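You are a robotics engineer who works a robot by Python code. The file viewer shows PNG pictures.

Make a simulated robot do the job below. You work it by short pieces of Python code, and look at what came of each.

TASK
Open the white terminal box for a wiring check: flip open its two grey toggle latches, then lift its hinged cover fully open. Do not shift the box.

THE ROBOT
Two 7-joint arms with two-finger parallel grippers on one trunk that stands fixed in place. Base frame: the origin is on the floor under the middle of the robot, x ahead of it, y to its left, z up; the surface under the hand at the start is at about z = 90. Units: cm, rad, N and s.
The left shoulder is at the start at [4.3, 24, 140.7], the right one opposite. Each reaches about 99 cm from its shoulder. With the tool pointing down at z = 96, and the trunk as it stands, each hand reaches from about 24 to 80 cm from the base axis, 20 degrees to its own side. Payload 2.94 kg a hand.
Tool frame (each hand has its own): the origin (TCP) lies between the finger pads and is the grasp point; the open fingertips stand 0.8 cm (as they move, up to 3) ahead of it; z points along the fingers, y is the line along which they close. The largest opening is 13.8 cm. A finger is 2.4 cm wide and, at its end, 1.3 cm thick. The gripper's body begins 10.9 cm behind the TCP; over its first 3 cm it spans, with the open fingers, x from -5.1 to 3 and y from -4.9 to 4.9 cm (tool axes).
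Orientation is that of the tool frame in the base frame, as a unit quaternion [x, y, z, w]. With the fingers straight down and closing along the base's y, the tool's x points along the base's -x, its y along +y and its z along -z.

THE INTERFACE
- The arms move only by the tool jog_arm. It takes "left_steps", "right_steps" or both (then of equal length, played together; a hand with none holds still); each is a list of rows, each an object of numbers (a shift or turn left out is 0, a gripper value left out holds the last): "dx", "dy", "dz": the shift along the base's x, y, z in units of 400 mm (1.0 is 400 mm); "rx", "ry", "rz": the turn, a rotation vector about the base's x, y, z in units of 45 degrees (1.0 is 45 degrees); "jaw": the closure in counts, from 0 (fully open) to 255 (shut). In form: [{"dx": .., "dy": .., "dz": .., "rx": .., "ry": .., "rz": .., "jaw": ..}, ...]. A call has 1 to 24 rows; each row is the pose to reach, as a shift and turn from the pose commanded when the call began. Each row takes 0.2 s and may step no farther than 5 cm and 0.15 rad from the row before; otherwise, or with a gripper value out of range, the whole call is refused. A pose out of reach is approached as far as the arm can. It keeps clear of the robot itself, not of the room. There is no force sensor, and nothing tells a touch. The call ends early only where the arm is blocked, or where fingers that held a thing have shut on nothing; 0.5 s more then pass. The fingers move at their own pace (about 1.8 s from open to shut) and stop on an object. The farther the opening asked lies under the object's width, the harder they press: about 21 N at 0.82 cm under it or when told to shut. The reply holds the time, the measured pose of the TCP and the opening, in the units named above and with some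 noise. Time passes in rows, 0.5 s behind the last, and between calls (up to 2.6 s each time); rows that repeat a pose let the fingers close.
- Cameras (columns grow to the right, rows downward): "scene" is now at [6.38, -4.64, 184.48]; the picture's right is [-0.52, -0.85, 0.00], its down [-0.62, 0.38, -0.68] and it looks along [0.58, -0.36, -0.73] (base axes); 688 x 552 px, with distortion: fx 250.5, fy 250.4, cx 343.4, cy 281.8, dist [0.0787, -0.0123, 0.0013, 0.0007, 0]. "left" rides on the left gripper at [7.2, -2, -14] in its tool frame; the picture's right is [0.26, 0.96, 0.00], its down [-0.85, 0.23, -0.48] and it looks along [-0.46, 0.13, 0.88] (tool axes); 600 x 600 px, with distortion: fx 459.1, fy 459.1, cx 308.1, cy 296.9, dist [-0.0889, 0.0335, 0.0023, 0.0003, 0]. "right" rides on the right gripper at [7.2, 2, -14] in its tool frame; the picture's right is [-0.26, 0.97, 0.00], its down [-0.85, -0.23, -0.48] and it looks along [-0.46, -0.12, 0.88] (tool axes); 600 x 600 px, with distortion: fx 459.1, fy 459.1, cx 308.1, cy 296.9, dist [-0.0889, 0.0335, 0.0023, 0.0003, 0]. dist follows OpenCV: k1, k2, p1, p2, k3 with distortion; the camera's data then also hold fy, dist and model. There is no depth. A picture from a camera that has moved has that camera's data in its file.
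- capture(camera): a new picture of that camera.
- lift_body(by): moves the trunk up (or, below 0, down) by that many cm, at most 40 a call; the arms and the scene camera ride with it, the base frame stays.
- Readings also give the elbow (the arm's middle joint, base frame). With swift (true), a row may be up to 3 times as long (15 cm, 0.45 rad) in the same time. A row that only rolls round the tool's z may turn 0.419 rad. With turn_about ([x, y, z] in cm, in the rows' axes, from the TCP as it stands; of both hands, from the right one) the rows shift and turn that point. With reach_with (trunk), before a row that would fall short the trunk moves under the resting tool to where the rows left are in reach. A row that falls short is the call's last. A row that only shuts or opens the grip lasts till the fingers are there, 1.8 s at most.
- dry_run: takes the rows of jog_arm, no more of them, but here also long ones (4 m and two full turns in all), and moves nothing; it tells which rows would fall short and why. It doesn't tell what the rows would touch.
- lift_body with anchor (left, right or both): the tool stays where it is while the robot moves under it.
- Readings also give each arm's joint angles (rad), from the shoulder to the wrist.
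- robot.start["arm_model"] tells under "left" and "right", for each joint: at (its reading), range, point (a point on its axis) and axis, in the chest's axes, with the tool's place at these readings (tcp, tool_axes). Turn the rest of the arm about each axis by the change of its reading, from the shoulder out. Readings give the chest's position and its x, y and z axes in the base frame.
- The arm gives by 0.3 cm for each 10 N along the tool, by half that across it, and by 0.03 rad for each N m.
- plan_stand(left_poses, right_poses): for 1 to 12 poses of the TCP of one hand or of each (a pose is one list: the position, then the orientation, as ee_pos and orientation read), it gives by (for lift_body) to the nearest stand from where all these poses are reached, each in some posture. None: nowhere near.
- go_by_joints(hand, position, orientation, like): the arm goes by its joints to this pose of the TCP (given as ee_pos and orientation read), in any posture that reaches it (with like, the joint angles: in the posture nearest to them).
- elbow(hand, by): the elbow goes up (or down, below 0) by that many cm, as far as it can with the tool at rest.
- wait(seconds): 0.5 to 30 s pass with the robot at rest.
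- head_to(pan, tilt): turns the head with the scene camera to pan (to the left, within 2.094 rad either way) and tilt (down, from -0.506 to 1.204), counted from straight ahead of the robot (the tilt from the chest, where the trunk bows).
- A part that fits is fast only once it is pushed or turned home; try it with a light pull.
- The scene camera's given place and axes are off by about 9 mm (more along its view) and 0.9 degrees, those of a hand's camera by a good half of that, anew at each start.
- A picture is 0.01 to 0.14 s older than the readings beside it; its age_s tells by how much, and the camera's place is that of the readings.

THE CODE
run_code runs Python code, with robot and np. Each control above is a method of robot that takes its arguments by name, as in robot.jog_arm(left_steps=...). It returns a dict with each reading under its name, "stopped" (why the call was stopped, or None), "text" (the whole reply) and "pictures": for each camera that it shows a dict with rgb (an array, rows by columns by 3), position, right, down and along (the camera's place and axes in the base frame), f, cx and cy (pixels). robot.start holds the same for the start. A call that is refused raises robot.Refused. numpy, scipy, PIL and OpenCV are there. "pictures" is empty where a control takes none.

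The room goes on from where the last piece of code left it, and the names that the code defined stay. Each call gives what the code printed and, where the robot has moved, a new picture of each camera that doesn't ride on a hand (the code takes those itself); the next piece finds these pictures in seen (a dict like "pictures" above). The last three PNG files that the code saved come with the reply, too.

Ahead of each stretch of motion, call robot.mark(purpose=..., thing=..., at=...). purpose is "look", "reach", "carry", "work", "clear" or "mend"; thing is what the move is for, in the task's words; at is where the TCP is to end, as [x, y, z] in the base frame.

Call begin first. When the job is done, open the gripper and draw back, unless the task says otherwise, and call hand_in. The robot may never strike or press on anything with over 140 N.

Request:
begin()

```text
The code runs in /workdir/runs/start0.
t: 0.0
left_ee_pos: [51.09, -0.7, 142.53]
left_orientation: [0.0, 1.0, 0.001, 0.0]
left_grip_width: 13.79
left_joint angles: [2.033, 0.712, -1.225, 1.585, 2.108, -1.759, 1.389]
left_elbow: [35.95, 30.93, 160.32]
right_ee_pos: [14.69, -54.67, 146.39]
right_orientation: [0.001, 1.0, 0.0, 0.0]
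right_grip_width: 13.79
right_joint angles: [2.33, 0.414, 1.213, 2.105, 0.618, 1.613, 0.874]
right_elbow: [30.18, -23.11, 167.9]
trunk travel left (down, up): [-54.8, 18.6]
chest position: [0.46, -0.1, 137.78]
chest axes: [[0.9999, 0.0004, -0.0101], [-0.0004, 1.0, 0.0002], [0.0101, -0.0002, 0.9999]]
head pan, tilt: [-0.548, 0.819]
at 0 s; pictures: scene
```

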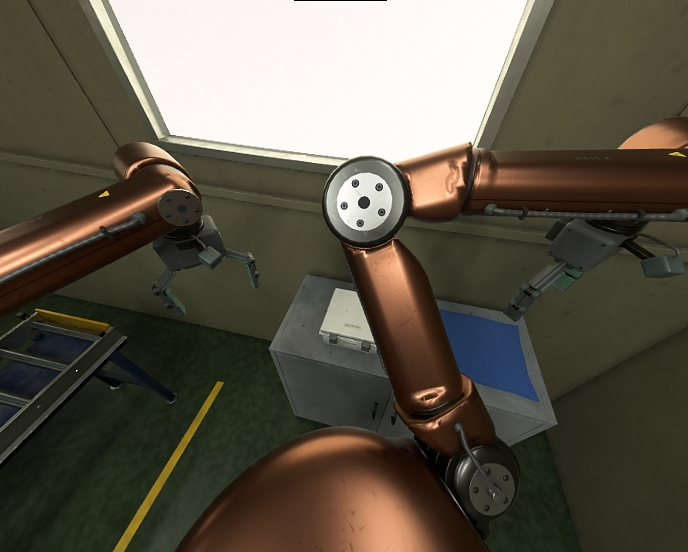

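```python
from PIL import Image
import json
print(robot.start.keys())
print(robot.start['arm_model'])
def save(p,name,scale=1,crop=None):
    im=Image.fromarray(p['rgb'])
    if crop: im=im.crop(crop)
    if scale!=1: im=im.resize((int(im.width*scale),int(im.height*scale)),Image.LANCZOS)
    im.save(name)
P0={}
for c in ['scene','left','right']:
    r=robot.capture(camera=c)
    p=r['pictures'][c]; P0[c]=p
    print(c,{k:v for k,v in p.items() if k!='rgb'})
save(P0['scene'],'s.png',4,(250,240,570,460))
save(P0['left'],'l.png',1.5);save(P0['right'],'r.png',1.5)
```

```text
dict_keys(['stopped', 'text', 't', 'left_ee_pos', 'left_orientation', 'left_grip_width', 'left_joint angles', 'left_elbow', 'right_ee_pos', 'right_orientation', 'right_grip_width', 'right_joint angles', 'right_elbow', 'trunk travel left (down, up)', 'chest position', 'chest axes', 'head pan, tilt', 'pictures', 'arm_model'])
{'left': {'at': [2.03331, 0.71279, -1.22574, 1.58476, 2.10888, -1.75842, 1.38963], 'range': [[-1.15192, 2.96706], [-0.40143, 2.56563], [-2.56563, 2.56563], [0.03491, 2.51327], [-2.86234, 2.86234], [-2.00713, 2.00713], [-3.00197, 3.00197]], 'point': [[1.96, 17.52, 0.01], [3.92, 23.98, 3.03], [13.13, 26.93, 8.75], [35.2, 30.76, 22.71], [39.74, 20.86, 26.42], [50.31, -0.66, 30.92], [50.36, -0.66, 25.42]], 'axis': [[0.0001, -0.9554, -0.2953], [-0.4464, -0.2643, 0.8549], [-0.8196, -0.2626, -0.5092], [0.5416, -0.0652, -0.8381], [-0.1755, 0.9663, -0.1886], [-0.9835, -0.1806, -0.0099], [-0.0101, 0.0002, 1.0]], 'slides': [False, False, False, False, False, False, False], 'tcp': [50.57, -0.67, 5.22], 'tool_axes': [[-1.0, -0.0004, -0.0101], [-0.0004, 1.0, -0.0002], [0.0101, -0.0002, -1.0]]}, 'right': {'at': [2.32984, 0.41294, 1.21265, 2.10557, 0.61732, 1.61303, 0.87493], 'range': [[-1.15192, 2.96706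], [-0.40143, 2.56563], [-2.56563, 2.56563], [0.03491, 2.51327], [-2.86234, 2.86234], [-2.00713, 2.00713], [-3.00197, 3.00197]], 'point': [[1.96, -17.47, 0.02], [3.55, -23.77, 3.54], [11.64, -22.71, 11.26], [29.52, -22.88, 30.68], [23.89, -32.45, 33.67], [13.85, -54.67, 34.57], [13.91, -54.67, 29.07]], 'axis': [[-0.0001, -0.9553, 0.2957], [0.6884, -0.2145, -0.6928], [0.7207, 0.0946, 0.6868], [0.6161, -0.5417, -0.5719], [-0.6408, -0.7668, 0.0359], [0.7675, -0.641, 0.0081], [0.0102, -0.0004, -1.0]], 'slides': [False, False, False, False, False, False, False], 'tcp': [14.12, -54.68, 8.87], 'tool_axes': [[-0.9999, -0.0001, -0.0102], [-0.0001, 1.0, -0.0004], [0.0102, -0.0004, -1.0]]}}
scene {'position': array([  6.38,  -4.64, 184.48]), 'right': array([-0.5204, -0.8539,  0.    ]), 'down': array([-0.6232,  0.3798, -0.6836]), 'along': array([ 0.5838, -0.3558, -0.7298]), 'f': 250.5, 'cx': 343.4, 'cy': 281.8, 'fy': 250.4, 'dist': array([ 0.0787, -0.0123,  0.0013,  0.0007,  0.    ]), 'model': 'radial', 'age_s': 0.137}
left {'position': array([ 43.79,  -2.65, 156.33]), 'right': array([-2.638e-01,  9.646e-01,  4.000e-04]), 'down': array([0.8486, 0.2319, 0.4756]), 'along': array([ 0.4587,  0.1258, -0.8797]), 'f': 459.1, 'cx': 308.1, 'cy': 296.9, 'fy': 459.1, 'dist': array([-0.0889,  0.0335,  0.0023,  0.0003,  0.    ]), 'model': 'radial', 'age_s': 0.109}
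right {'position': array([  7.4 , -52.78, 160.27]), 'right': array([2.624e-01, 9.650e-01, 6.000e-04]), 'down': array([ 0.8495, -0.2313,  0.4743]), 'along': array([ 0.4578, -0.1239, -0.8804]), 'f': 459.1, 'cx': 308.1, 'cy': 296.9, 'fy': 459.1, 'dist': array([-0.0889,  0.0335,  0.0023,  0.0003,  0.    ]), 'model': 'radial', 'age_s': 0.137}
at 0 s; pictures: s.png, l.png, r.png
```

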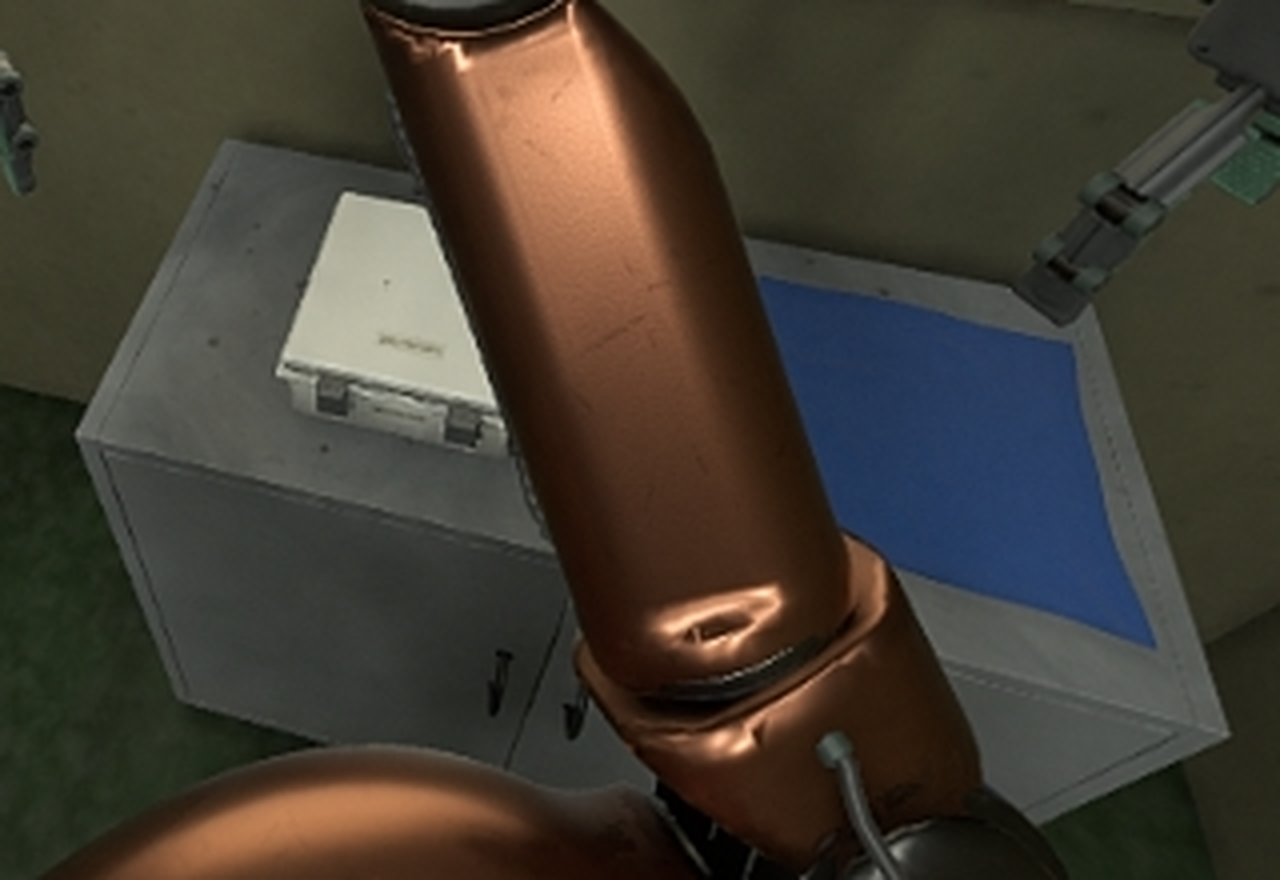

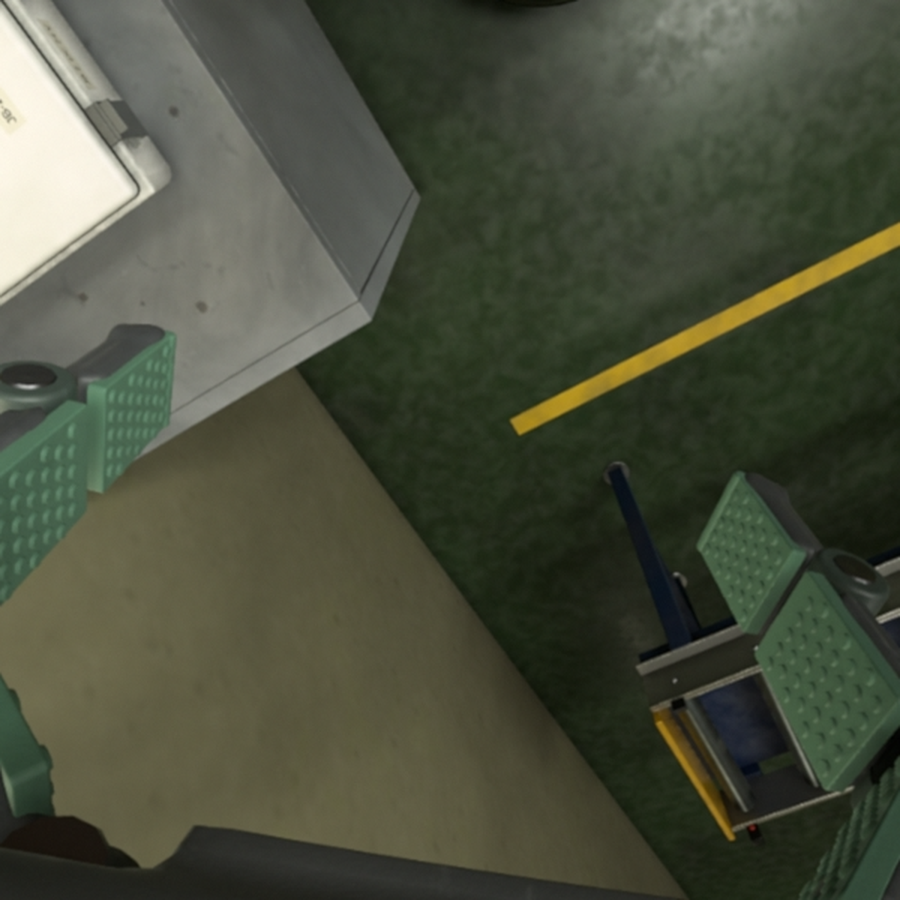

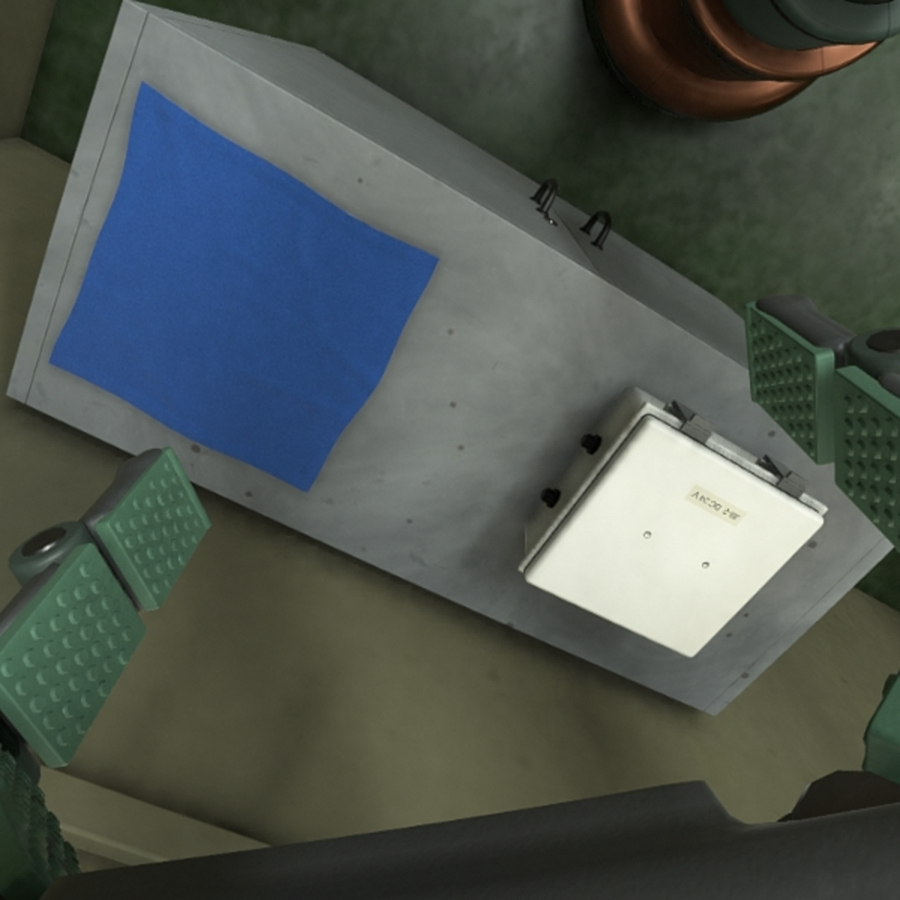

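```python
save(P0['right'],'r.png',5,(340,240,570,450))
save(P0['left'],'l.png',6,(0,0,160,210))
save(P0['scene'],'s.png',12,(310,280,390,360))
```

```text
at 0 s; pictures: r.png, l.png, s.png
```

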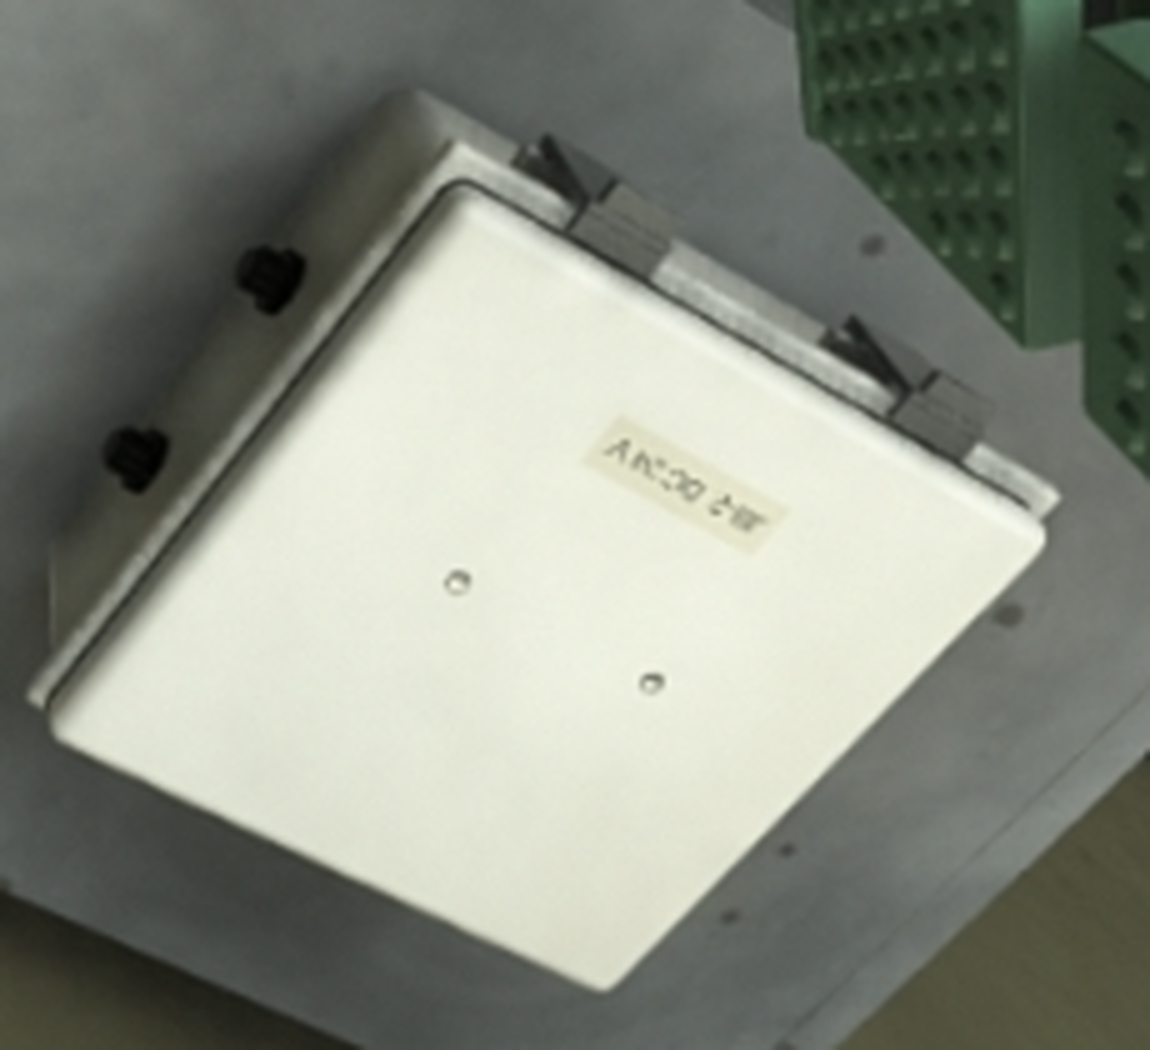

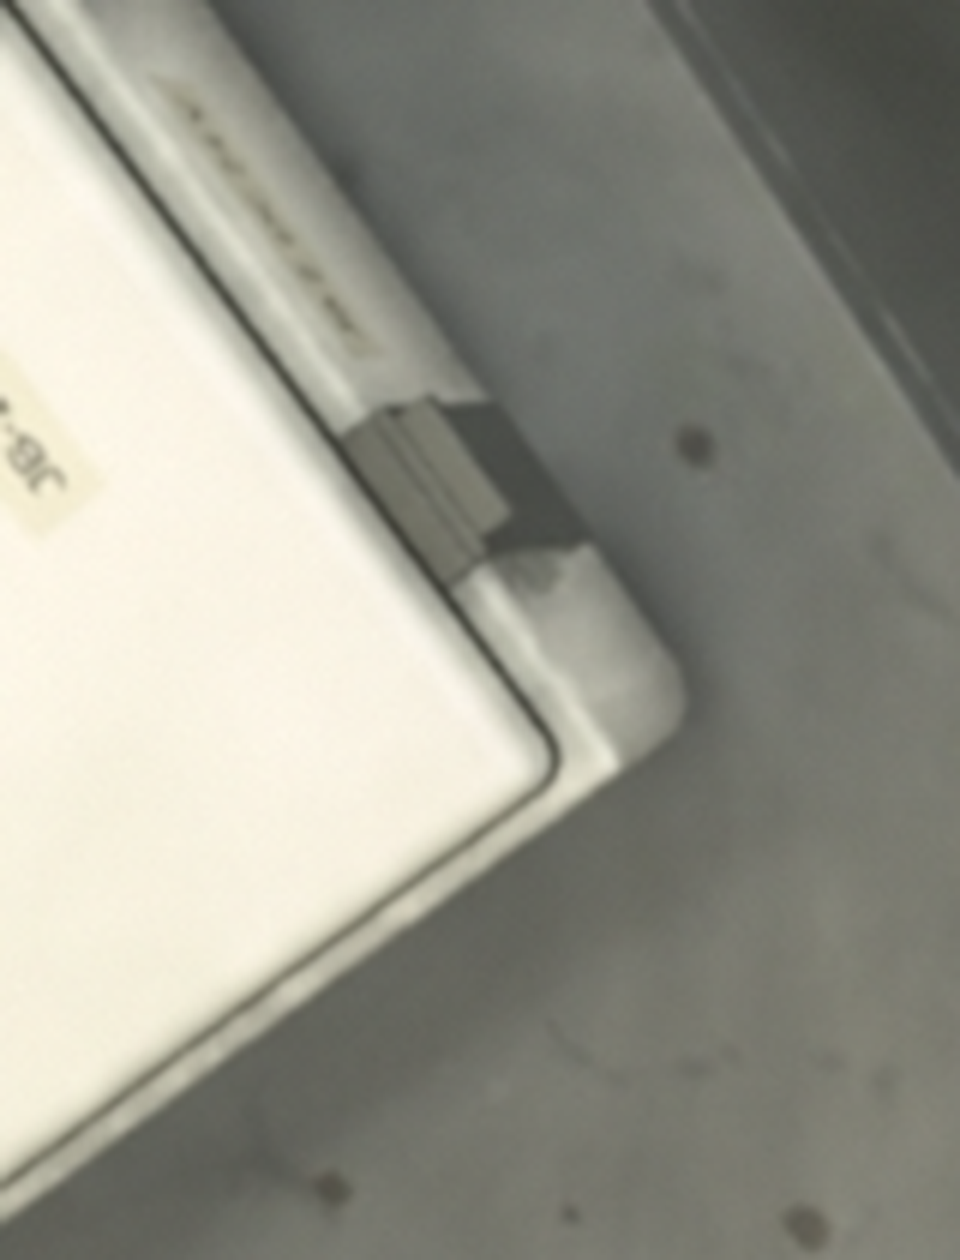

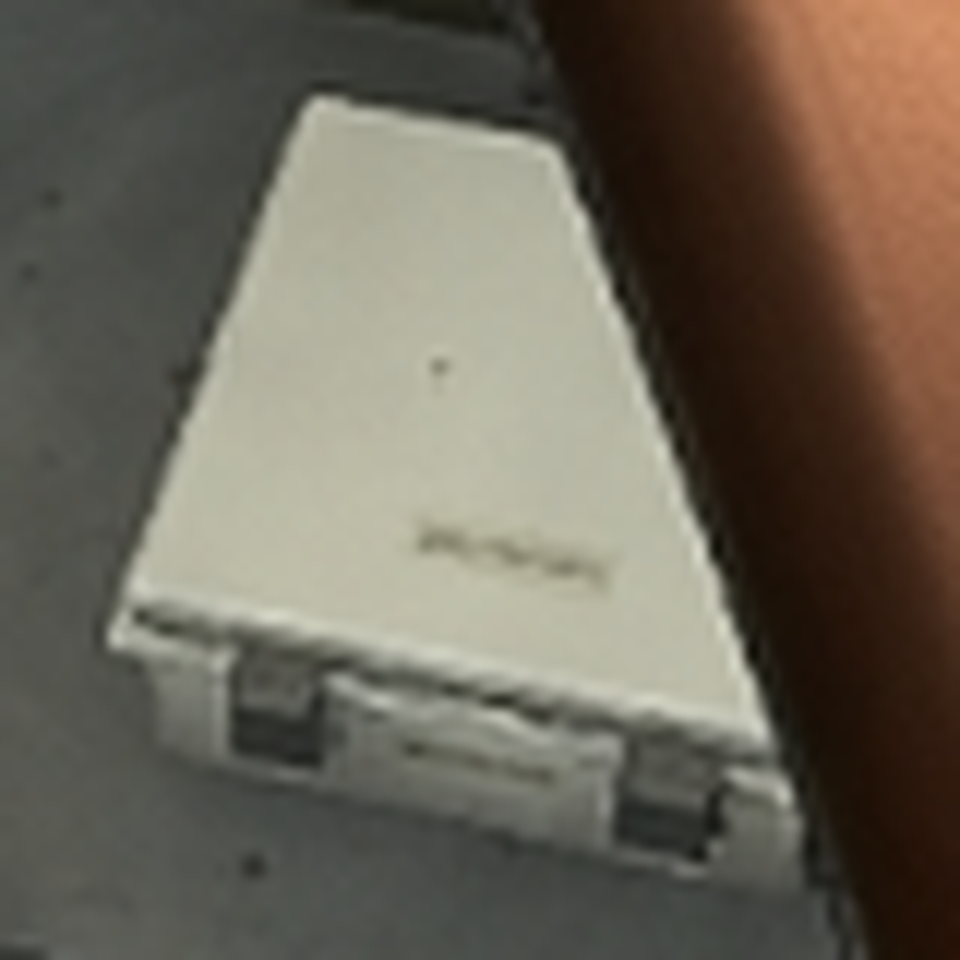

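```python
import cv2
from scipy.spatial.transform import Rotation as Rot
np.set_printoptions(precision=2,suppress=True)
def KK(p): return np.array([[p['f'],0,p['cx']],[0,p.get('fy',p['f']),p['cy']],[0,0,1.]])
def ray(p,u,v):
    x=cv2.undistortPoints(np.array([[[u,v]]],float),KK(p),np.array(p['dist'],float))[0,0]
    d=x[0]*p['right']+x[1]*p['down']+p['along']
    return np.array(p['position'],float),d/np.linalg.norm(d)
def proj(p,X):
    X=np.atleast_2d(X).astype(float)-p['position']
    Xc=np.stack([X@p['right'],X@p['down'],X@p['along']],1)
    return cv2.projectPoints(Xc,np.zeros(3),np.zeros(3),KK(p),np.array(p['dist'],float))[0][:,0]
def tri(obs):
    A=np.zeros((3,3));b=np.zeros(3);rs=[]
    for p,u,v in obs:
        o,d=ray(p,u,v);M=np.eye(3)-np.outer(d,d);A+=M;b+=M@o;rs.append((o,M))
    X=np.linalg.solve(A,b)
    return X,[round(float(np.linalg.norm(M@(X-o))),2) for o,M in rs]
def onz(p,u,v,z):
    o,d=ray(p,u,v);return o+d*(z-o[2])/d[2]
r_=lambda x,y:(P0['right'],340+x/5-.5,240+y/5-.5)
l_=lambda x,y:(P0['left'],x/6-.5,y/6-.5)
s_=lambda x,y:(P0['scene'],310+x/12-.5,280+y/12-.5)
print('flange FL',tri([r_(1060,497),l_(618,770),s_(108,640)]))
print('flange FL',tri([r_(1060,497),l_(618,770)]))
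print('dot front',tri([r_(873,243),l_(695,446),s_(252,865)]))
print('dot front',tri([r_(873,243),l_(695,446)]))
print('dot left',tri([r_(1008,614),l_(806,1226)]))
print('lid BL',tri([r_(605,995),s_(310,93)]))
print('screw',tri([r_(651,683),s_(439,366)]))
print('tab L outer left',tri([r_(993,402),l_(513,515)]))
print('tab L outer right',tri([r_(941,370),l_(434,396)]))
print('hook L inner left',tri([r_(964,461),l_(450,587)]))
print('hook L inner right',tri([r_(893,420),l_(342,436)]))
print('label corner',tri([r_(790,507),l_(105,492)]),tri([r_(753,556),l_(45,542)]))
print('cab corner',tri([(P0['left'],371/1.5,320/1.5),(P0['scene'],250+77/4,240+435/4)]))
```

```text
flange FL (array([ 57.72, -24.57,  97.94]), [0.26, 0.53, 0.74])
flange FL (array([ 57.77, -24.83,  98.41]), [0.11, 0.11])
dot front (array([ 52.39, -26.88,  88.68]), [0.12, 0.59, 0.7])
dot front (array([ 52.35, -27.2 ,  89.19]), [0.17, 0.17])
dot left (array([ 70.12, -22.8 ,  89.36]), [0.04, 0.04])
lid BL (array([ 74.57, -41.81,  98.93]), [0.64, 0.64])
screw (array([ 60.58, -38.94,  99.09]), [0.37, 0.37])
tab L outer left (array([ 53.24, -27.11,  98.71]), [0.18, 0.18])
tab L outer right (array([ 51.44, -28.76,  98.82]), [0.13, 0.13])
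hook L inner left (array([ 54.92, -28.2 ,  99.03]), [0.07, 0.07])
hook L inner right (array([ 52.63, -30.43,  99.1 ]), [0.05, 0.05])
label corner (array([ 54.44, -34.3 , 100.18]), [0.21, 0.21]) (array([ 55.78, -35.56, 100.26]), [0.02, 0.02])
cab corner (array([68.42, -5.6 , 85.78]), [0.34, 0.34])
at 0 s; pictures: none, as the robot has not moved
```

```python
for n,(x,y),z in [('flFL',(1060,497),98.4),('flFR',(452,140),98.4),('flBR',(27,692),98.4),('lidBL',(605,995),100),('lidBR',(50,735),100),('lidFL',(1048,540),100),
  ('tabR ol',(672,238),98.8),('tabR or',(617,180),98.8),('hookR il',(650,280),99.05),('hookR ir',(568,232),99.05),('hookL il',(964,461),99.05),('hookL ir',(893,420),99.05),('screw1',(457,582),100.2),('screw2',(651,683),100.2),('baseFR',(412,90),89.4),('baseBR',(50,545),89.4)]:
    print(n,onz(*r_(x,y),z))
for x,y in [(125,0),(6,395),(714,714),(890,547),(600,277),(745,352)]:
    print('cab',onz(P0['right'],x/1.5,y/1.5,89.4))
print(onz(P0['left'],371/1.5,320/1.5,89.4))
```

```text
flFL [ 57.66 -24.79  98.4 ]
flFR [ 39.52 -42.68  98.4 ]
flBR [ 56.26 -59.56  98.4 ]
lidBL [ 74.28 -42.15 100.  ]
lidBR [ 56.97 -59.05 100.  ]
lidFL [ 57.98 -25.92 100.  ]
tabR ol [ 44.33 -36.66  98.8 ]
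tabR or [ 41.92 -38.09  98.8 ]
hookR il [ 45.46 -37.53  99.05]
hookR ir [ 43.14 -39.79  99.05]
hookL il [ 54.83 -28.18  99.05]
hookL ir [ 52.62 -30.39  99.05]
screw1 [ 54.21 -45.   100.2 ]
screw2 [ 60.07 -39.25 100.2 ]
baseFR [ 42.   -42.26  89.4 ]
baseBR [ 56.85 -58.16  89.4 ]
cab [ -7.76 -80.07  89.4 ]
cab [  23.79 -112.19   89.4 ]
cab [ 99.03 -37.96  89.4 ]
cab [ 73.57 -12.46  89.4 ]
cab [ 28.78 -43.67  89.4 ]
cab [ 41.11 -29.48  89.4 ]
[67.22 -5.77 89.4 ]
at 0 s; pictures: none, as the robot has not moved
```

```python
print('lever low',tri([r_(853,315),l_(495,400)]))
U=np.array([0.712,0.702,0]);U/=np.linalg.norm(U);N=np.array([U[1],-U[0],0]);Z=np.array([0,0,1.])
O=np.array([48.62,-33.75,0])
def W(u,n,z): return O+u*U+n*N+z*Z
def B(X): X=np.array(X)-O; return np.array([X@U,X@N,X[2]])
def ori(tilt):
    t=np.radians(tilt); z=N*np.sin(t)-Z*np.cos(t); y=U; x=np.cross(y,z)
    return Rot.from_matrix(np.stack([x,y,z],1))
cmd={h:[np.array(robot.start[h+'_ee_pos'],float),Rot.from_quat(robot.start[h+'_orientation'])] for h in ['left','right']}
def rows_of(h,poses):
    p0,R0=cmd[h];rows=[]
    for p,R,j in poses:
        d=(np.array(p)-p0)/40;rv=(R*R0.inv()).as_rotvec()/(np.pi/4)
        row=dict(dx=d[0],dy=d[1],dz=d[2],rx=rv[0],ry=rv[1],rz=rv[2]);row={k:float(v) for k,v in row.items()}
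        if j is not None: row['jaw']=float(j)
        rows.append(row)
    return rows
def line(p0,R0,p1,R1,n,j=None,ease=True):
    out=[];rv=(R1*R0.inv()).as_rotvec()
    for i in range(1,n+1):
        s=i/n
        if ease: s=0.5*s+0.5*(3*s*s-2*s**3)
        out.append((p0+(np.array(p1)-p0)*s,Rot.from_rotvec(rv*s)*R0,j))
    return out
def show(r,h='right'):
    print('stopped',r['stopped'],'t',r['t'],'pos',r[h+'_ee_pos'],'box',B(r[h+'_ee_pos']),'cmd',B(cmd[h][0]),'w',r[h+'_grip_width'],'rot err',np.degrees((Rot.from_quat(r[h+'_orientation'])*cmd[h][1].inv()).as_rotvec()),'q',r[h+'_joint angles'],'elbow',r[h+'_elbow'])
def play(h,poses,**k):
    r=robot.jog_arm(**{h+'_steps':rows_of(h,poses)},**k)
    cmd[h]=[np.array(poses[-1][0],float),poses[-1][1]]
    show(r,h)
    if r['stopped']: print(r['text'])
    return r
def jaw(w): return float(np.clip(255*(1-w/13.8),0,255))
for nm,X in [('tabL',[53.24,-27.11,98.71]),('tabL',[51.44,-28.76,98.82]),('hookL',[54.92,-28.2,99.03]),('hookL',[52.63,-30.43,99.1]),('hookR',[45.46,-37.53,99.05]),('hookR',[43.14,-39.79,99.05]),('low',tri([r_(853,315),l_(495,400)])[0]),('cab',[41.11,-29.48,89.4])]: print(nm,B(X))
ps=line(*cmd['right'],W(-6.5,-6,106),ori(30),16,jaw(6))
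print(robot.dry_run(right_steps=rows_of('right',ps))['text'])
```

```text
lever low (array([ 51.89, -29.71,  93.96]), [0.11, 0.11])
tabL [ 7.95 -1.48 98.71]
tabL [ 5.51 -1.57 98.82]
hookL [ 8.38  0.47 99.03]
hookL [ 5.19  0.45 99.1 ]
hookR [-4.9   0.47 99.05]
hookR [-8.14  0.45 99.05]
low [ 5.17 -0.58 93.96]
cab [-2.35 -8.31 89.4 ]
right hand would fall short: row 6, 7, 8, 9, 10, 11, 12, 13, 14, 15, 16 (row 6: joint 1, 4 at its end (1 is at the shoulder); short by 1.5 cm and 0.035 rad; another posture of the arm reaches the last pose; with reach_with the robot looks for a place from which the rows are in reach)
at 0 s; pictures: scene
```

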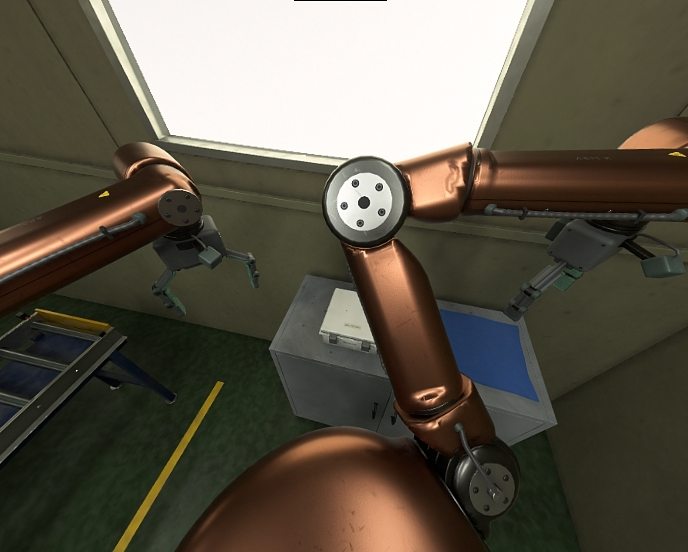

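```python
from scipy.optimize import least_squares
AM=robot.start['arm_model']
CH=[np.array(robot.start['chest position']),np.array(robot.start['chest axes']).T]
def fk(h,q,pts=False):
    m=AM[h];R=np.eye(3);t=np.zeros(3);P=[]
    for i in range(7):
        a=np.array(m['axis'][i]);a=a/np.linalg.norm(a);c=np.array(m['point'][i])
        P.append(CH[0]+CH[1]@(R@c+t))
        Ri=Rot.from_rotvec(a*(q[i]-m['at'][i])).as_matrix()
        t=t+R@(c-Ri@c);R=R@Ri
    p=CH[0]+CH[1]@(R@np.array(m['tcp'])+t);Rt=CH[1]@R@np.array(m['tool_axes']).T
    return (p,Rot.from_matrix(Rt),np.array(P)) if pts else (p,Rot.from_matrix(Rt))
def ik(h,p,R,q0,w=0.05):
    lo,hi=np.array(AM[h]['range']).T
    def f(q):
        pp,RR=fk(h,q);return np.r_[pp-p,30*(RR*R.inv()).as_rotvec(),w*(q-q0)]
    s=least_squares(f,np.clip(q0,lo+.02,hi-.02),bounds=(lo,hi))
    return s.x,np.linalg.norm(s.fun[:6]),min((s.x-lo).min(),(hi-s.x).min())
q0=np.array(robot.start['right_joint angles'])
print(fk('right',q0,True)[0],fk('right',q0)[1].as_quat(),fk('right',q0,True)[2])
rng=np.random.default_rng(0);lo,hi=np.array(AM['right']['range']).T
for k in range(14):
    qq=q0 if k==0 else rng.uniform(lo,hi)*0.8
    q,e,m=ik('right',W(-6.5,-6,106),ori(30),qq)
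    if e<.1: print(q,round(m,2),'elbow',fk('right',q,True)[2][3],'wrist',fk('right',q,True)[2][5])
```

```text
[ 14.69 -54.81 146.49] [-0.  1. -0.  0.] [[  2.43 -17.57 137.78]
 [  4.05 -23.87 141.28]
 [ 12.22 -22.82 148.92]
 [ 30.29 -23.01 168.16]
 [ 24.69 -32.59 171.2 ]
 [ 14.67 -54.81 172.19]
 [ 14.67 -54.81 166.69]]
[ 0.37  1.04 -0.38  2.38 -2.47  2.01 -1.51] 0.0 elbow [ 16.16 -55.73 120.73] wrist [ 30.76 -24.88 128.26]
[ 0.17 -0.4   0.07  2.35 -0.8  -1.89  0.25] 0.0 elbow [ 10.31 -10.26 104.05] wrist [ 30.75 -24.88 128.25]
[ 0.75  1.3  -0.88  2.37 -2.27  1.76 -1.19] 0.14 elbow [ 20.67 -57.95 132.72] wrist [ 30.76 -24.88 128.26]
[ 1.52  1.33 -1.81  2.36 -2.17  1.41 -0.87] 0.15 elbow [ 26.55 -54.01 146.87] wrist [ 30.76 -24.88 128.25]
at 0 s; pictures: none, as the robot has not moved
```

```python
tgt=(W(-6.5,-6,107),ori(25))
for like in [[0.75,1.3,-0.88,2.37,-2.27,1.76,-1.19],[1.1,1.35,-1.3,2.36,-2.2,1.6,-1.0]]:
    q1,e,m=ik('right',*tgt,np.array(like));print(q1,e,m)
    for s in np.linspace(0,1,11):
        p,R,P=fk('right',q0+(q1-q0)*s,True);print(round(s,1),p,B(p),'z',R.as_matrix()[:,2],'elb',P[3])
for via in [W(-12,5,128),W(-20,5,120),W(-35,0,112)]:
    p0,R0=cmd['right'];rv=(tgt[1]*R0.inv()).as_rotvec()
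    ps=[((1-s)**2*p0+2*s*(1-s)*via+s*s*tgt[0],Rot.from_rotvec(rv*s)*R0,None) for s in np.linspace(0,1,21)[1:]]
    print(robot.dry_run(right_steps=rows_of('right',ps))['text'])
print(B(cmd['right'][0]))
```

```text
[ 0.75  1.34 -0.83  2.33 -2.14  1.69 -1.25] 3.162002429993453e-05 0.18285939211651847
0.0 [ 14.69 -54.81 146.49] [-38.95  -8.82 146.49] z [ 0. -0. -1.] elb [ 30.29 -23.01 168.16]
0.1 [  3.66 -49.58 147.13] [-43.12 -20.29 147.13] z [-0.26  0.16 -0.95] elb [ 33.3  -27.34 164.63]
0.2 [ -2.84 -40.57 150.5 ] [-41.43 -31.27 150.5 ] z [-0.4   0.37 -0.84] elb [ 35.39 -31.62 160.63]
0.3 [ -3.27 -29.81 154.54] [-34.19 -39.23 154.54] z [-0.39  0.58 -0.71] elb [ 36.51 -35.8  156.37]
0.4 [  2.31 -19.65 156.93] [-23.08 -42.56 156.93] z [-0.25  0.74 -0.63] elb [ 36.66 -39.84 152.01]
0.5 [ 12.24 -12.18 155.84] [-10.76 -40.9  155.84] z [-0.04  0.78 -0.62] elb [ 35.83 -43.69 147.75]
0.6 [ 23.85  -8.85 150.44] [ -0.16 -35.12 150.44] z [ 0.18  0.71 -0.68] elb [ 34.08 -47.31 143.77]
0.7 [ 34.21 -10.14 141.18] [  6.32 -26.93 141.18] z [ 0.33  0.53 -0.78] elb [ 31.47 -50.66 140.25]
0.8 [ 40.97 -15.59 129.53] [  7.3  -18.31 129.53] z [ 0.4   0.27 -0.88] elb [ 28.11 -53.7  137.37]
0.9 [ 42.85 -24.05 117.5 ] [  2.7  -10.96 117.5 ] z [ 0.37 -0.03 -0.93] elb [ 24.14 -56.37 135.29]
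1.0 [ 39.78 -34.04 107.  ] [ -6.5  -6.  107. ] z [ 0.3  -0.3  -0.91] elb [ 19.76 -58.6  134.16]
[ 1.11  1.42 -1.27  2.33 -2.09  1.52 -1.12] 4.01415905199391e-05 0.1809804474096004
0.0 [ 14.69 -54.81 146.49] [-38.95  -8.82 146.49] z [ 0. -0. -1.] elb [ 30.29 -23.01 168.16]
0.1 [  2.54 -49.7  148.  ] [-44.01 -20.99 148.  ] z [-0.24  0.12 -0.96] elb [ 32.33 -27.2  165.8 ]
0.2 [ -4.85 -40.08 151.44] [-42.52 -33.04 151.44] z [-0.37  0.3  -0.88] elb [ 33.8  -31.25 163.06]
0.3 [ -5.86 -28.25 155.08] [-34.93 -42.17 155.08] z [-0.36  0.5  -0.78] elb [ 34.67 -35.15 160.07]
0.4 [ -0.47 -16.95 156.91] [-23.16 -46.43 156.91] z [-0.24  0.65 -0.72] elb [ 34.92 -38.91 156.89]
0.5 [  9.67  -8.67 155.34] [-10.13 -45.21 155.34] z [-0.04  0.7  -0.71] elb [ 34.51 -42.54 153.64]
0.6 [ 21.82  -5.09 149.72] [  1.03 -39.23 149.72] z [ 0.16  0.63 -0.76] elb [ 33.42 -46.02 150.43]
0.7 [ 32.91  -6.77 140.5 ] [  7.76 -30.24 140.5 ] z [ 0.31  0.46 -0.83] elb [ 31.6  -49.35 147.4 ]
0.8 [ 40.4  -13.13 129.07] [  8.62 -20.45 129.07] z [ 0.38  0.21 -0.9 ] elb [ 29.05 -52.46 144.72]
0.9 [ 42.79 -22.81 117.3 ] [  3.53 -11.89 117.3 ] z [ 0.37 -0.05 -0.93] elb [ 25.79 -55.3  142.56]
1.0 [ 39.78 -34.04 107.  ] [ -6.5  -6.  107. ] z [ 0.3  -0.3  -0.91] elb [ 21.93 -57.76 141.1 ]
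right hand would fall short: row 13, 14, 15, 16, 17, 18, 19, 20 (row 13: joint 3, 4 at its end (1 is at the shoulder); short by 1.6 cm and 0.035 rad; another posture of the arm reaches the last pose; with reach_with the robot looks for a place from which the rows are in reach)
right hand would fall short: row 14, 15, 16, 17, 18, 19, 20 (row 14: joint 3, 4 at its end (1 is at the shoulder); short by 1.5 cm and 0.035 rad; another posture of the arm reaches the last pose; with reach_with the robot looks for a place from which the rows are in reach)
right hand would fall short: row 9, 10, 11, 12, 13, 14, 15, 16, 17, 18, 19, 20 (row 9: joint 1, 4 at its end (1 is at the shoulder); short by 2.7 cm and 0.052 rad; another posture of the arm reaches the last pose; with reach_with the robot looks for a place from which the rows are in reach)
[-38.85  -8.92 146.39]
at 0 s; pictures: scene
```

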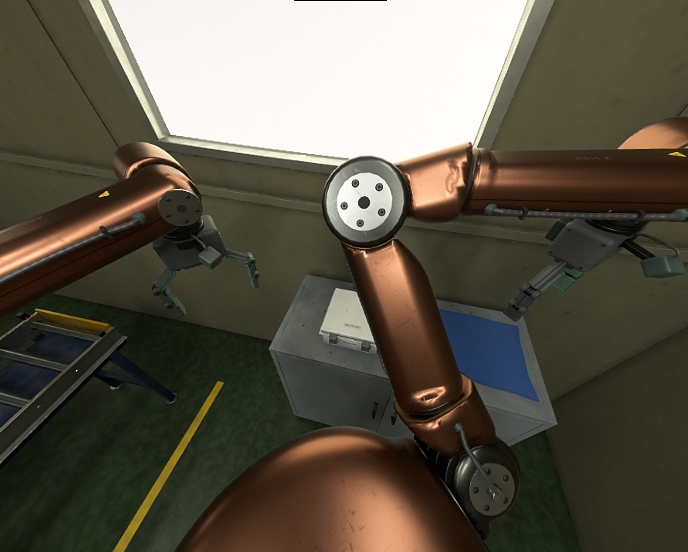

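```python
def bez(p0,R0,via,p1,R1,n,j=None,rp=1):
    rv=(R1*R0.inv()).as_rotvec();via=np.array(via,float)
    return [((1-s)**2*p0+2*s*(1-s)*via+s*s*p1,Rot.from_rotvec(rv*s**rp)*R0,j) for s in np.linspace(0,1,n+1)[1:]]
for via in [[55,-55,145],[60,-35,145],[70,-45,135],[45,-25,150],[50,-70,125],[60,-50,110]]:
  for rp in [1,3]:
    ps=bez(*cmd['right'],via,*tgt,22,rp=rp)
    r=robot.dry_run(right_steps=rows_of('right',ps));print(via,rp,r['text'][:200])
print(r.keys())
```

```text
[55, -55, 145] 1 right hand would fall short: row 18, 19, 20, 21, 22 (row 18: joint 2, 4 at its end (1 is at the shoulder); short by 0.6 cm and 0.017 rad; another posture of the arm reaches the last pose; with reach_w
[55, -55, 145] 3 right hand would fall short: row 20, 21, 22 (row 20: joint 2, 4 at its end (1 is at the shoulder); short by 3.7 cm and 0.105 rad; another posture of the arm reaches the last pose; with reach_with the 
[60, -35, 145] 1 right hand would fall short: row 19, 20, 21, 22 (row 19: joint 2, 4 at its end (1 is at the shoulder); short by 2.9 cm and 0.035 rad; another posture of the arm reaches the last pose; with reach_with 
[60, -35, 145] 3 right hand would fall short: row 20, 21, 22 (row 20: joint 2, 4 at its end (1 is at the shoulder); short by 3.2 cm and 0.087 rad; another posture of the arm reaches the last pose; with reach_with the 
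[70, -45, 135] 1 right hand would fall short: row 20, 21, 22 (row 20: joint 2, 3, 4 at its end (1 is at the shoulder); short by 1.6 cm and 0.017 rad; another posture of the arm reaches the last pose; with reach_with t
[70, -45, 135] 3 right hand would fall short: row 21, 22 (row 21: joint 2, 3, 4 at its end (1 is at the shoulder); short by 3.0 cm and 0.087 rad; another posture of the arm reaches the last pose; with reach_with the r
[45, -25, 150] 1 right hand would fall short: row 14, 15, 16, 17, 18, 19, 20, 21, 22 (row 14: joint 2, 4 at its end (1 is at the shoulder); short by 1.8 cm and 0.035 rad; another posture of the arm reaches the last po
[45, -25, 150] 3 right hand would fall short: row 17, 18, 19, 20, 21, 22 (row 17: joint 3, 4 at its end (1 is at the shoulder); short by 0.8 cm and 0.017 rad; another posture of the arm reaches the last pose; with rea
[50, -70, 125] 1 right hand would fall short: row 19, 20, 21, 22 (row 19: joint 3, 4 at its end (1 is at the shoulder); short by 1.6 cm and 0.017 rad; another posture of the arm reaches the last pose; with reach_with 
[50, -70, 125] 3 right hand would fall short: row 20, 21, 22 (row 20: joint 3, 4 at its end (1 is at the shoulder); short by 1.9 cm and 0.052 rad; another posture of the arm reaches the last pose; with reach_with the 
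[60, -50, 110] 1 right hand would fall short: row 20, 21, 22 (row 20: joint 2, 3, 4 at its end (1 is at the shoulder); short by 2.1 cm and 0.052 rad; another posture of the arm reaches the last pose; with reach_with t
[60, -50, 110] 3 right hand would fall short: row 20, 21, 22 (row 20: joint 2, 3, 4 at its end (1 is at the shoulder); short by 0.4 cm and 0.017 rad; another posture of the arm reaches the last pose; with reach_with t
dict_keys(['stopped', 'text', 'right hand would fall short', 'pictures'])
at 0 s; pictures: scene
```

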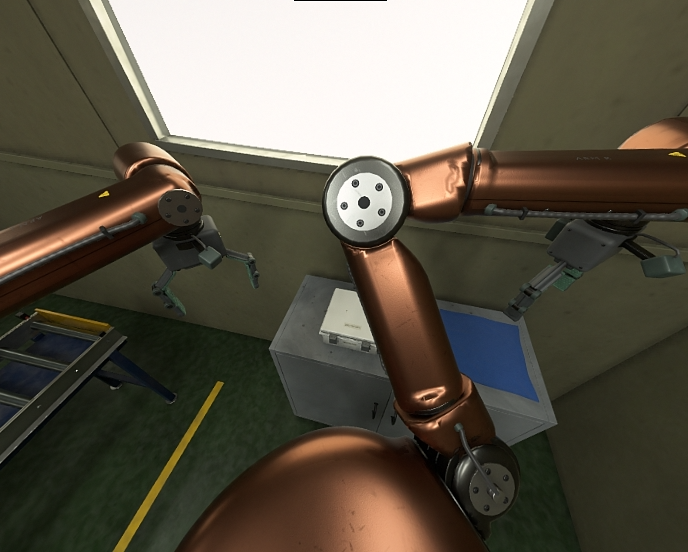

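```python
job=[(W(-6.5,-6,108),25),(W(-6.5,-1,99),25),(W(-6.5,-5,95),30),(W(6.7,-1,99),25),(W(6.7,-5,95),30),(W(0,-2,96),55),(W(0,0,97),70),(W(0,4,110),60),(W(0,12,119),45),(W(0,24,122),30),(W(0,32,120),20)]
for like in [[0.75,1.34,-0.83,2.33,-2.14,1.69,-1.25],[0.75,1.34,-0.83,2.33,1.0,-1.69,1.89]]:
    q=np.array(like);print()
    for p,t in job:
        q,e,m=ik('right',p,ori(t),q);print(B(p),t,q,round(e,2),round(m,2),fk('right',q,True)[2][3])
q1=np.array(like)
for s in np.linspace(0,1,11):
    p,R,P=fk('right',q0+(q1-q0)*s,True);print(round(s,1),p,B(p),'z',R.as_matrix()[:,2],'elb',P[3])
```

```text
[ -6.5  -6.  108. ] 25 [ 0.77  1.35 -0.82  2.34 -2.12  1.7  -1.25] 0.0 0.18 [ 19.78 -58.66 134.68]
[-6.5 -1.  99. ] 25 [ 0.65  1.31 -0.91  2.14 -2.3   1.49 -1.35] 0.0 0.37 [ 18.44 -58.76 131.48]
[-6.5 -5.  95. ] 30 [ 0.6   1.19 -1.    2.22 -2.54  1.61 -1.21] 0.0 0.29 [ 19.38 -57.02 126.74]
[ 6.7 -1.  99. ] 25 [ 0.83  0.97 -0.93  1.87 -2.35  1.66 -1.4 ] 0.0 0.35 [ 27.96 -50.81 125.76]
[ 6.7 -5.  95. ] 30 [ 0.79  0.88 -1.02  1.93 -2.53  1.72 -1.27] 0.0 0.29 [ 28.31 -48.56 122.45]
[-0. -2. 96.] 55 [ 0.95  0.93 -1.48  2.1  -2.86  1.9  -0.92] 0.0 0.0 [ 30.42 -48.71 126.45]
[ 0.  0. 97.] 70 [ 1.2   0.76 -1.9   1.98 -2.84  2.01 -0.61] 0.0 0.0 [ 36.59 -41.71 129.81]
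[ -0.   4. 110.] 60 [ 1.46  1.1  -1.75  2.2  -2.56  1.81 -0.84] 0.0 0.2 [ 32.65 -49.17 142.99]
[ -0.  12. 119.] 45 [ 1.59  1.41 -1.6   1.99 -2.17  1.45 -1.34] 0.0 0.52 [ 24.14 -54.93 149.52]
[ -0.  24. 122.] 30 [ 1.54  1.4  -1.49  1.41 -1.8   1.29 -1.95] 0.0 0.72 [ 24.62 -54.91 148.56]
[ -0.  32. 120.] 20 [ 1.45  1.2  -1.42  0.84 -1.6   1.31 -2.38] 0.0 0.62 [ 30.22 -51.35 144.99]

[ -6.5  -6.  108. ] 25 [ 0.4   1.05 -0.63  2.51  0.74 -2.01  1.92] 2.94 0.0 [ 16.58 -55.57 120.77]
[-6.5 -1.  99. ] 25 [ 0.26  1.09 -0.72  2.37  0.52 -1.74  1.84] 0.0 0.14 [ 12.3  -56.63 119.93]
[-6.5 -5.  95. ] 30 [ 0.21  0.99 -0.91  2.37  0.23 -1.78  1.92] 0.0 0.15 [ 11.06 -54.58 116.21]
[ 6.7 -1.  99. ] 25 [ 0.55  0.78 -0.83  2.1   0.5  -1.88  1.82] 0.0 0.13 [ 22.98 -47.65 115.36]
[ 6.7 -5.  95. ] 30 [ 0.5   0.71 -0.99  2.1   0.3  -1.88  1.91] 0.0 0.13 [ 21.7  -45.87 112.73]
[-0. -2. 96.] 55 [ 0.43  0.82 -1.24  2.11 -0.2  -1.92  2.03] 0.0 0.09 [ 18.04 -49.34 113.49]
[ 0.  0. 97.] 70 [ 0.46  0.8  -1.36  1.96 -0.42 -1.96  2.08] 0.0 0.05 [ 18.96 -48.41 113.15]
[ -0.   4. 110.] 60 [ 0.43  0.86 -0.9   2.26 -0.2  -2.01  1.69] 0.0 0.0 [ 18.65 -50.51 115.12]
[ -0.  12. 119.] 45 [ 0.59  0.97 -0.52  2.21  0.4  -2.01  1.51] 0.0 0.0 [ 22.56 -52.9  121.78]
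[ -0.  24. 122.] 30 [ 0.79  0.99 -0.37  1.72  0.71 -1.88  1.21] 0.0 0.12 [ 27.01 -52.19 126.99]
[ -0.  32. 120.] 20 [ 1.    0.93 -0.43  1.2   0.81 -1.76  0.95] 0.0 0.25 [ 31.75 -49.06 130.88]
0.0 [ 14.69 -54.81 146.49] [-38.95  -8.82 146.49] z [ 0. -0. -1.] elb [ 30.29 -23.01 168.16]
0.1 [  1.83 -60.94 150.7 ] [-52.41 -13.49 150.7 ] z [-0.35 -0.29 -0.89] elb [ 33.31 -27.34 164.62]
0.2 [ -9.88 -60.1  161.39] [-60.16 -22.3  161.39] z [-0.74 -0.38 -0.56] elb [ 35.4  -31.62 160.62]
0.3 [-15.05 -51.9  176.08] [-58.08 -31.78 176.08] z [-0.97 -0.24 -0.07] elb [ 36.53 -35.8  156.34]
0.4 [ -9.9  -38.46 189.85] [-44.98 -37.73 189.85] z [-0.9   0.08  0.42] elb [ 36.67 -39.83 151.98]
0.5 [  5.68 -23.94 196.88] [-23.69 -37.14 196.88] z [-0.52  0.44  0.73] elb [ 35.85 -43.68 147.71]
0.6 [ 27.46 -13.06 192.9 ] [ -0.54 -29.59 192.9 ] z [0.04 0.7  0.71] elb [ 34.1  -47.3  143.72]
0.7 [ 48.28  -9.37 177.33] [ 16.88 -17.6  177.33] z [0.56 0.74 0.36] elb [ 31.48 -50.66 140.2 ]
0.8 [ 60.99 -13.94 154.02] [ 22.72  -5.43 154.02] z [ 0.82  0.54 -0.19] elb [ 28.11 -53.69 137.31]
0.9 [ 61.5  -25.04 129.9 ] [ 15.29   2.84 129.9 ] z [ 0.71  0.14 -0.69] elb [ 24.14 -56.36 135.23]
1.0 [ 50.65 -39.01 112.17] [ -2.25   5.17 112.17] z [ 0.3  -0.3  -0.91] elb [ 19.75 -58.6  134.09]
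at 0 s; pictures: none, as the robot has not moved
```

```python
tgt=(W(-6.5,-5,107.5),ori(25))
robot.mark(purpose='reach',thing='right grey toggle latch',at=tgt[0].tolist())
try:
    r=robot.go_by_joints(hand='right',position=tgt[0].tolist(),orientation=tgt[1].as_quat().tolist(),like=[0.95,1.38,-1.08,2.3,-2.1,1.6,-1.2])
    cmd['right']=list(tgt);show(r);print(r['text'])
    P1=robot.capture(camera='right')['pictures']['right'];save(P1,'r.png',2)
except robot.Refused as e: print(e)
```

```text
stopped None t 10.7 pos [40.51, -34.83, 107.31] box [ -6.53  -4.92 107.31] cmd [ -6.5  -5.  107.5] w 13.79 rot err [ 0.11  0.02 -0.15] q [0.92, 1.41, -1.03, 2.307, -2.096, 1.587, -1.218] elbow [20.24, -58.67, 138.05]
t: 10.7
left_ee_pos: [51.11, -0.73, 142.52]
left_orientation: [-0.001, 1.0, 0.001, 0.0]
left_grip_width: 13.79
left_joint angles: [2.032, 0.712, -1.227, 1.587, 2.108, -1.758, 1.389]
left_elbow: [36.19, 30.82, 160.49]
right_ee_pos: [40.51, -34.83, 107.31]
right_orientation: [0.378, 0.9, -0.083, 0.199]
right_grip_width: 13.79
right_joint angles: [0.92, 1.41, -1.03, 2.307, -2.096, 1.587, -1.218]
right_elbow: [20.24, -58.67, 138.05]
trunk travel left (down, up): [-54.8, 18.6]
chest position: [0.42, -0.03, 137.79]
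chest axes: [[0.9999, 0.0, -0.01], [0.0, 1.0, 0.0003], [0.01, -0.0003, 0.9999]]
head pan, tilt: [-0.548, 0.819]
at 11 s; pictures: scene, r.png
```

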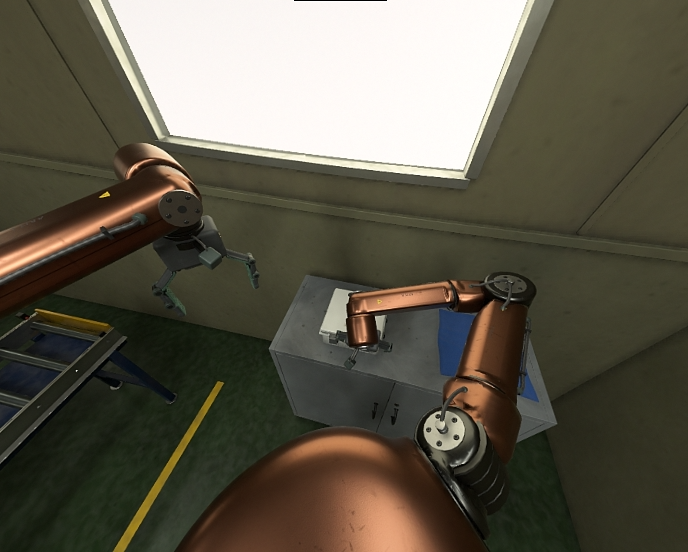

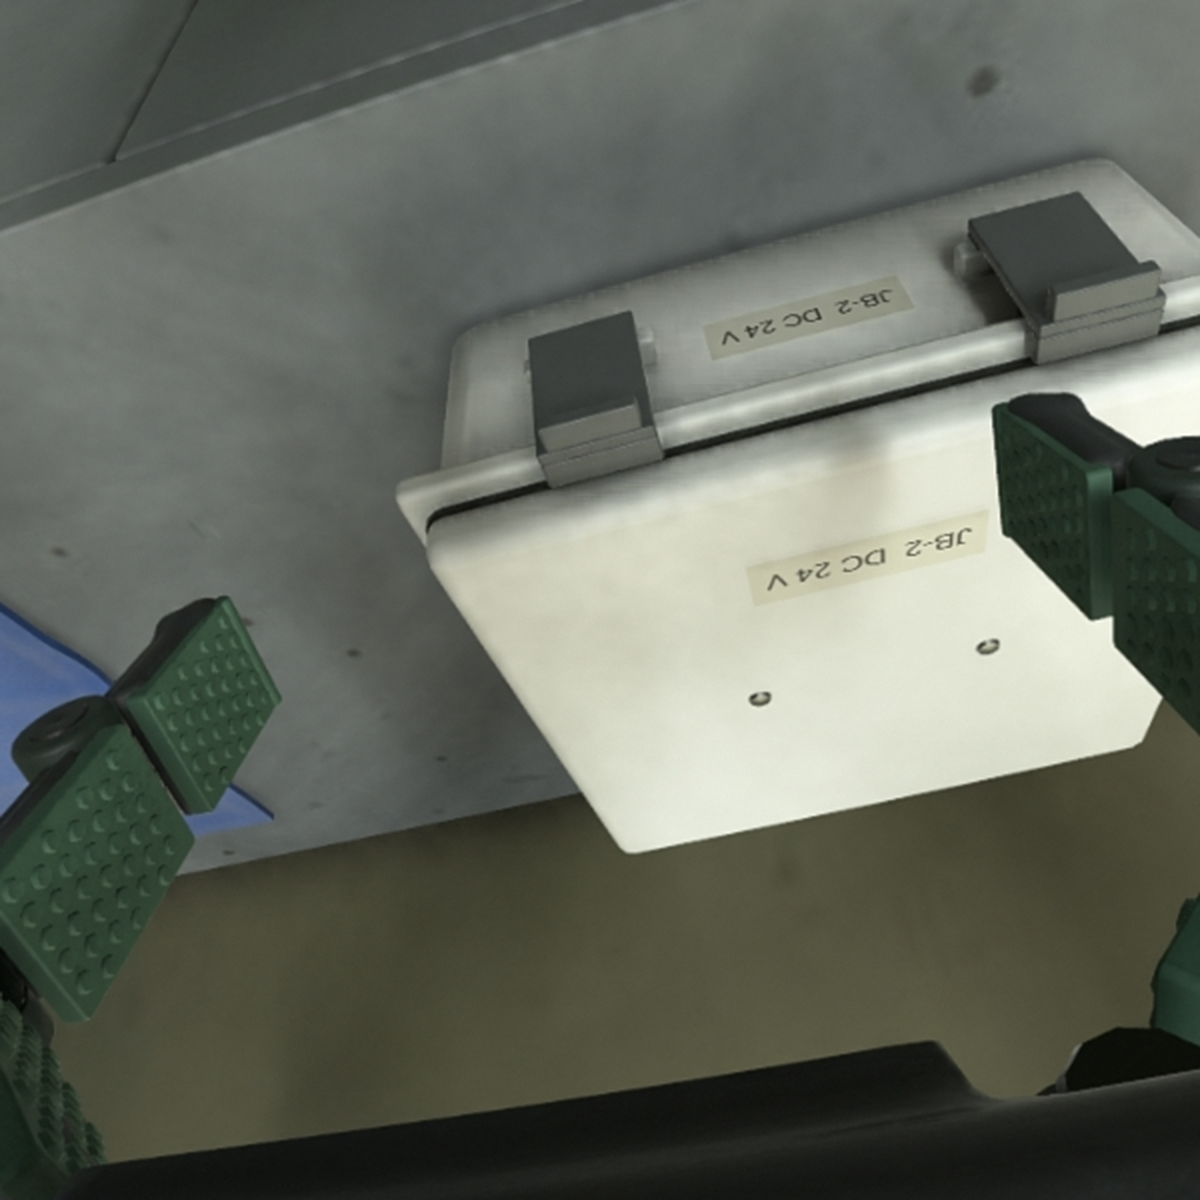

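```python
def avgcap(c,n=4):
    ps=[robot.capture(camera=c)['pictures'][c] for _ in range(n)]
    p=dict(ps[-1]);p['rgb']=np.mean([q['rgb'] for q in ps],0).round().astype(np.uint8)
    for k in ['position','right','down','along']: p[k]=np.mean([q[k] for q in ps],0)
    return p
P1=avgcap('right')
save(P1,'a.png',8,(460,70,600,200));save(P1,'b.png',7,(185,140,345,290))
```

```text
at 11 s; pictures: a.png, b.png
```

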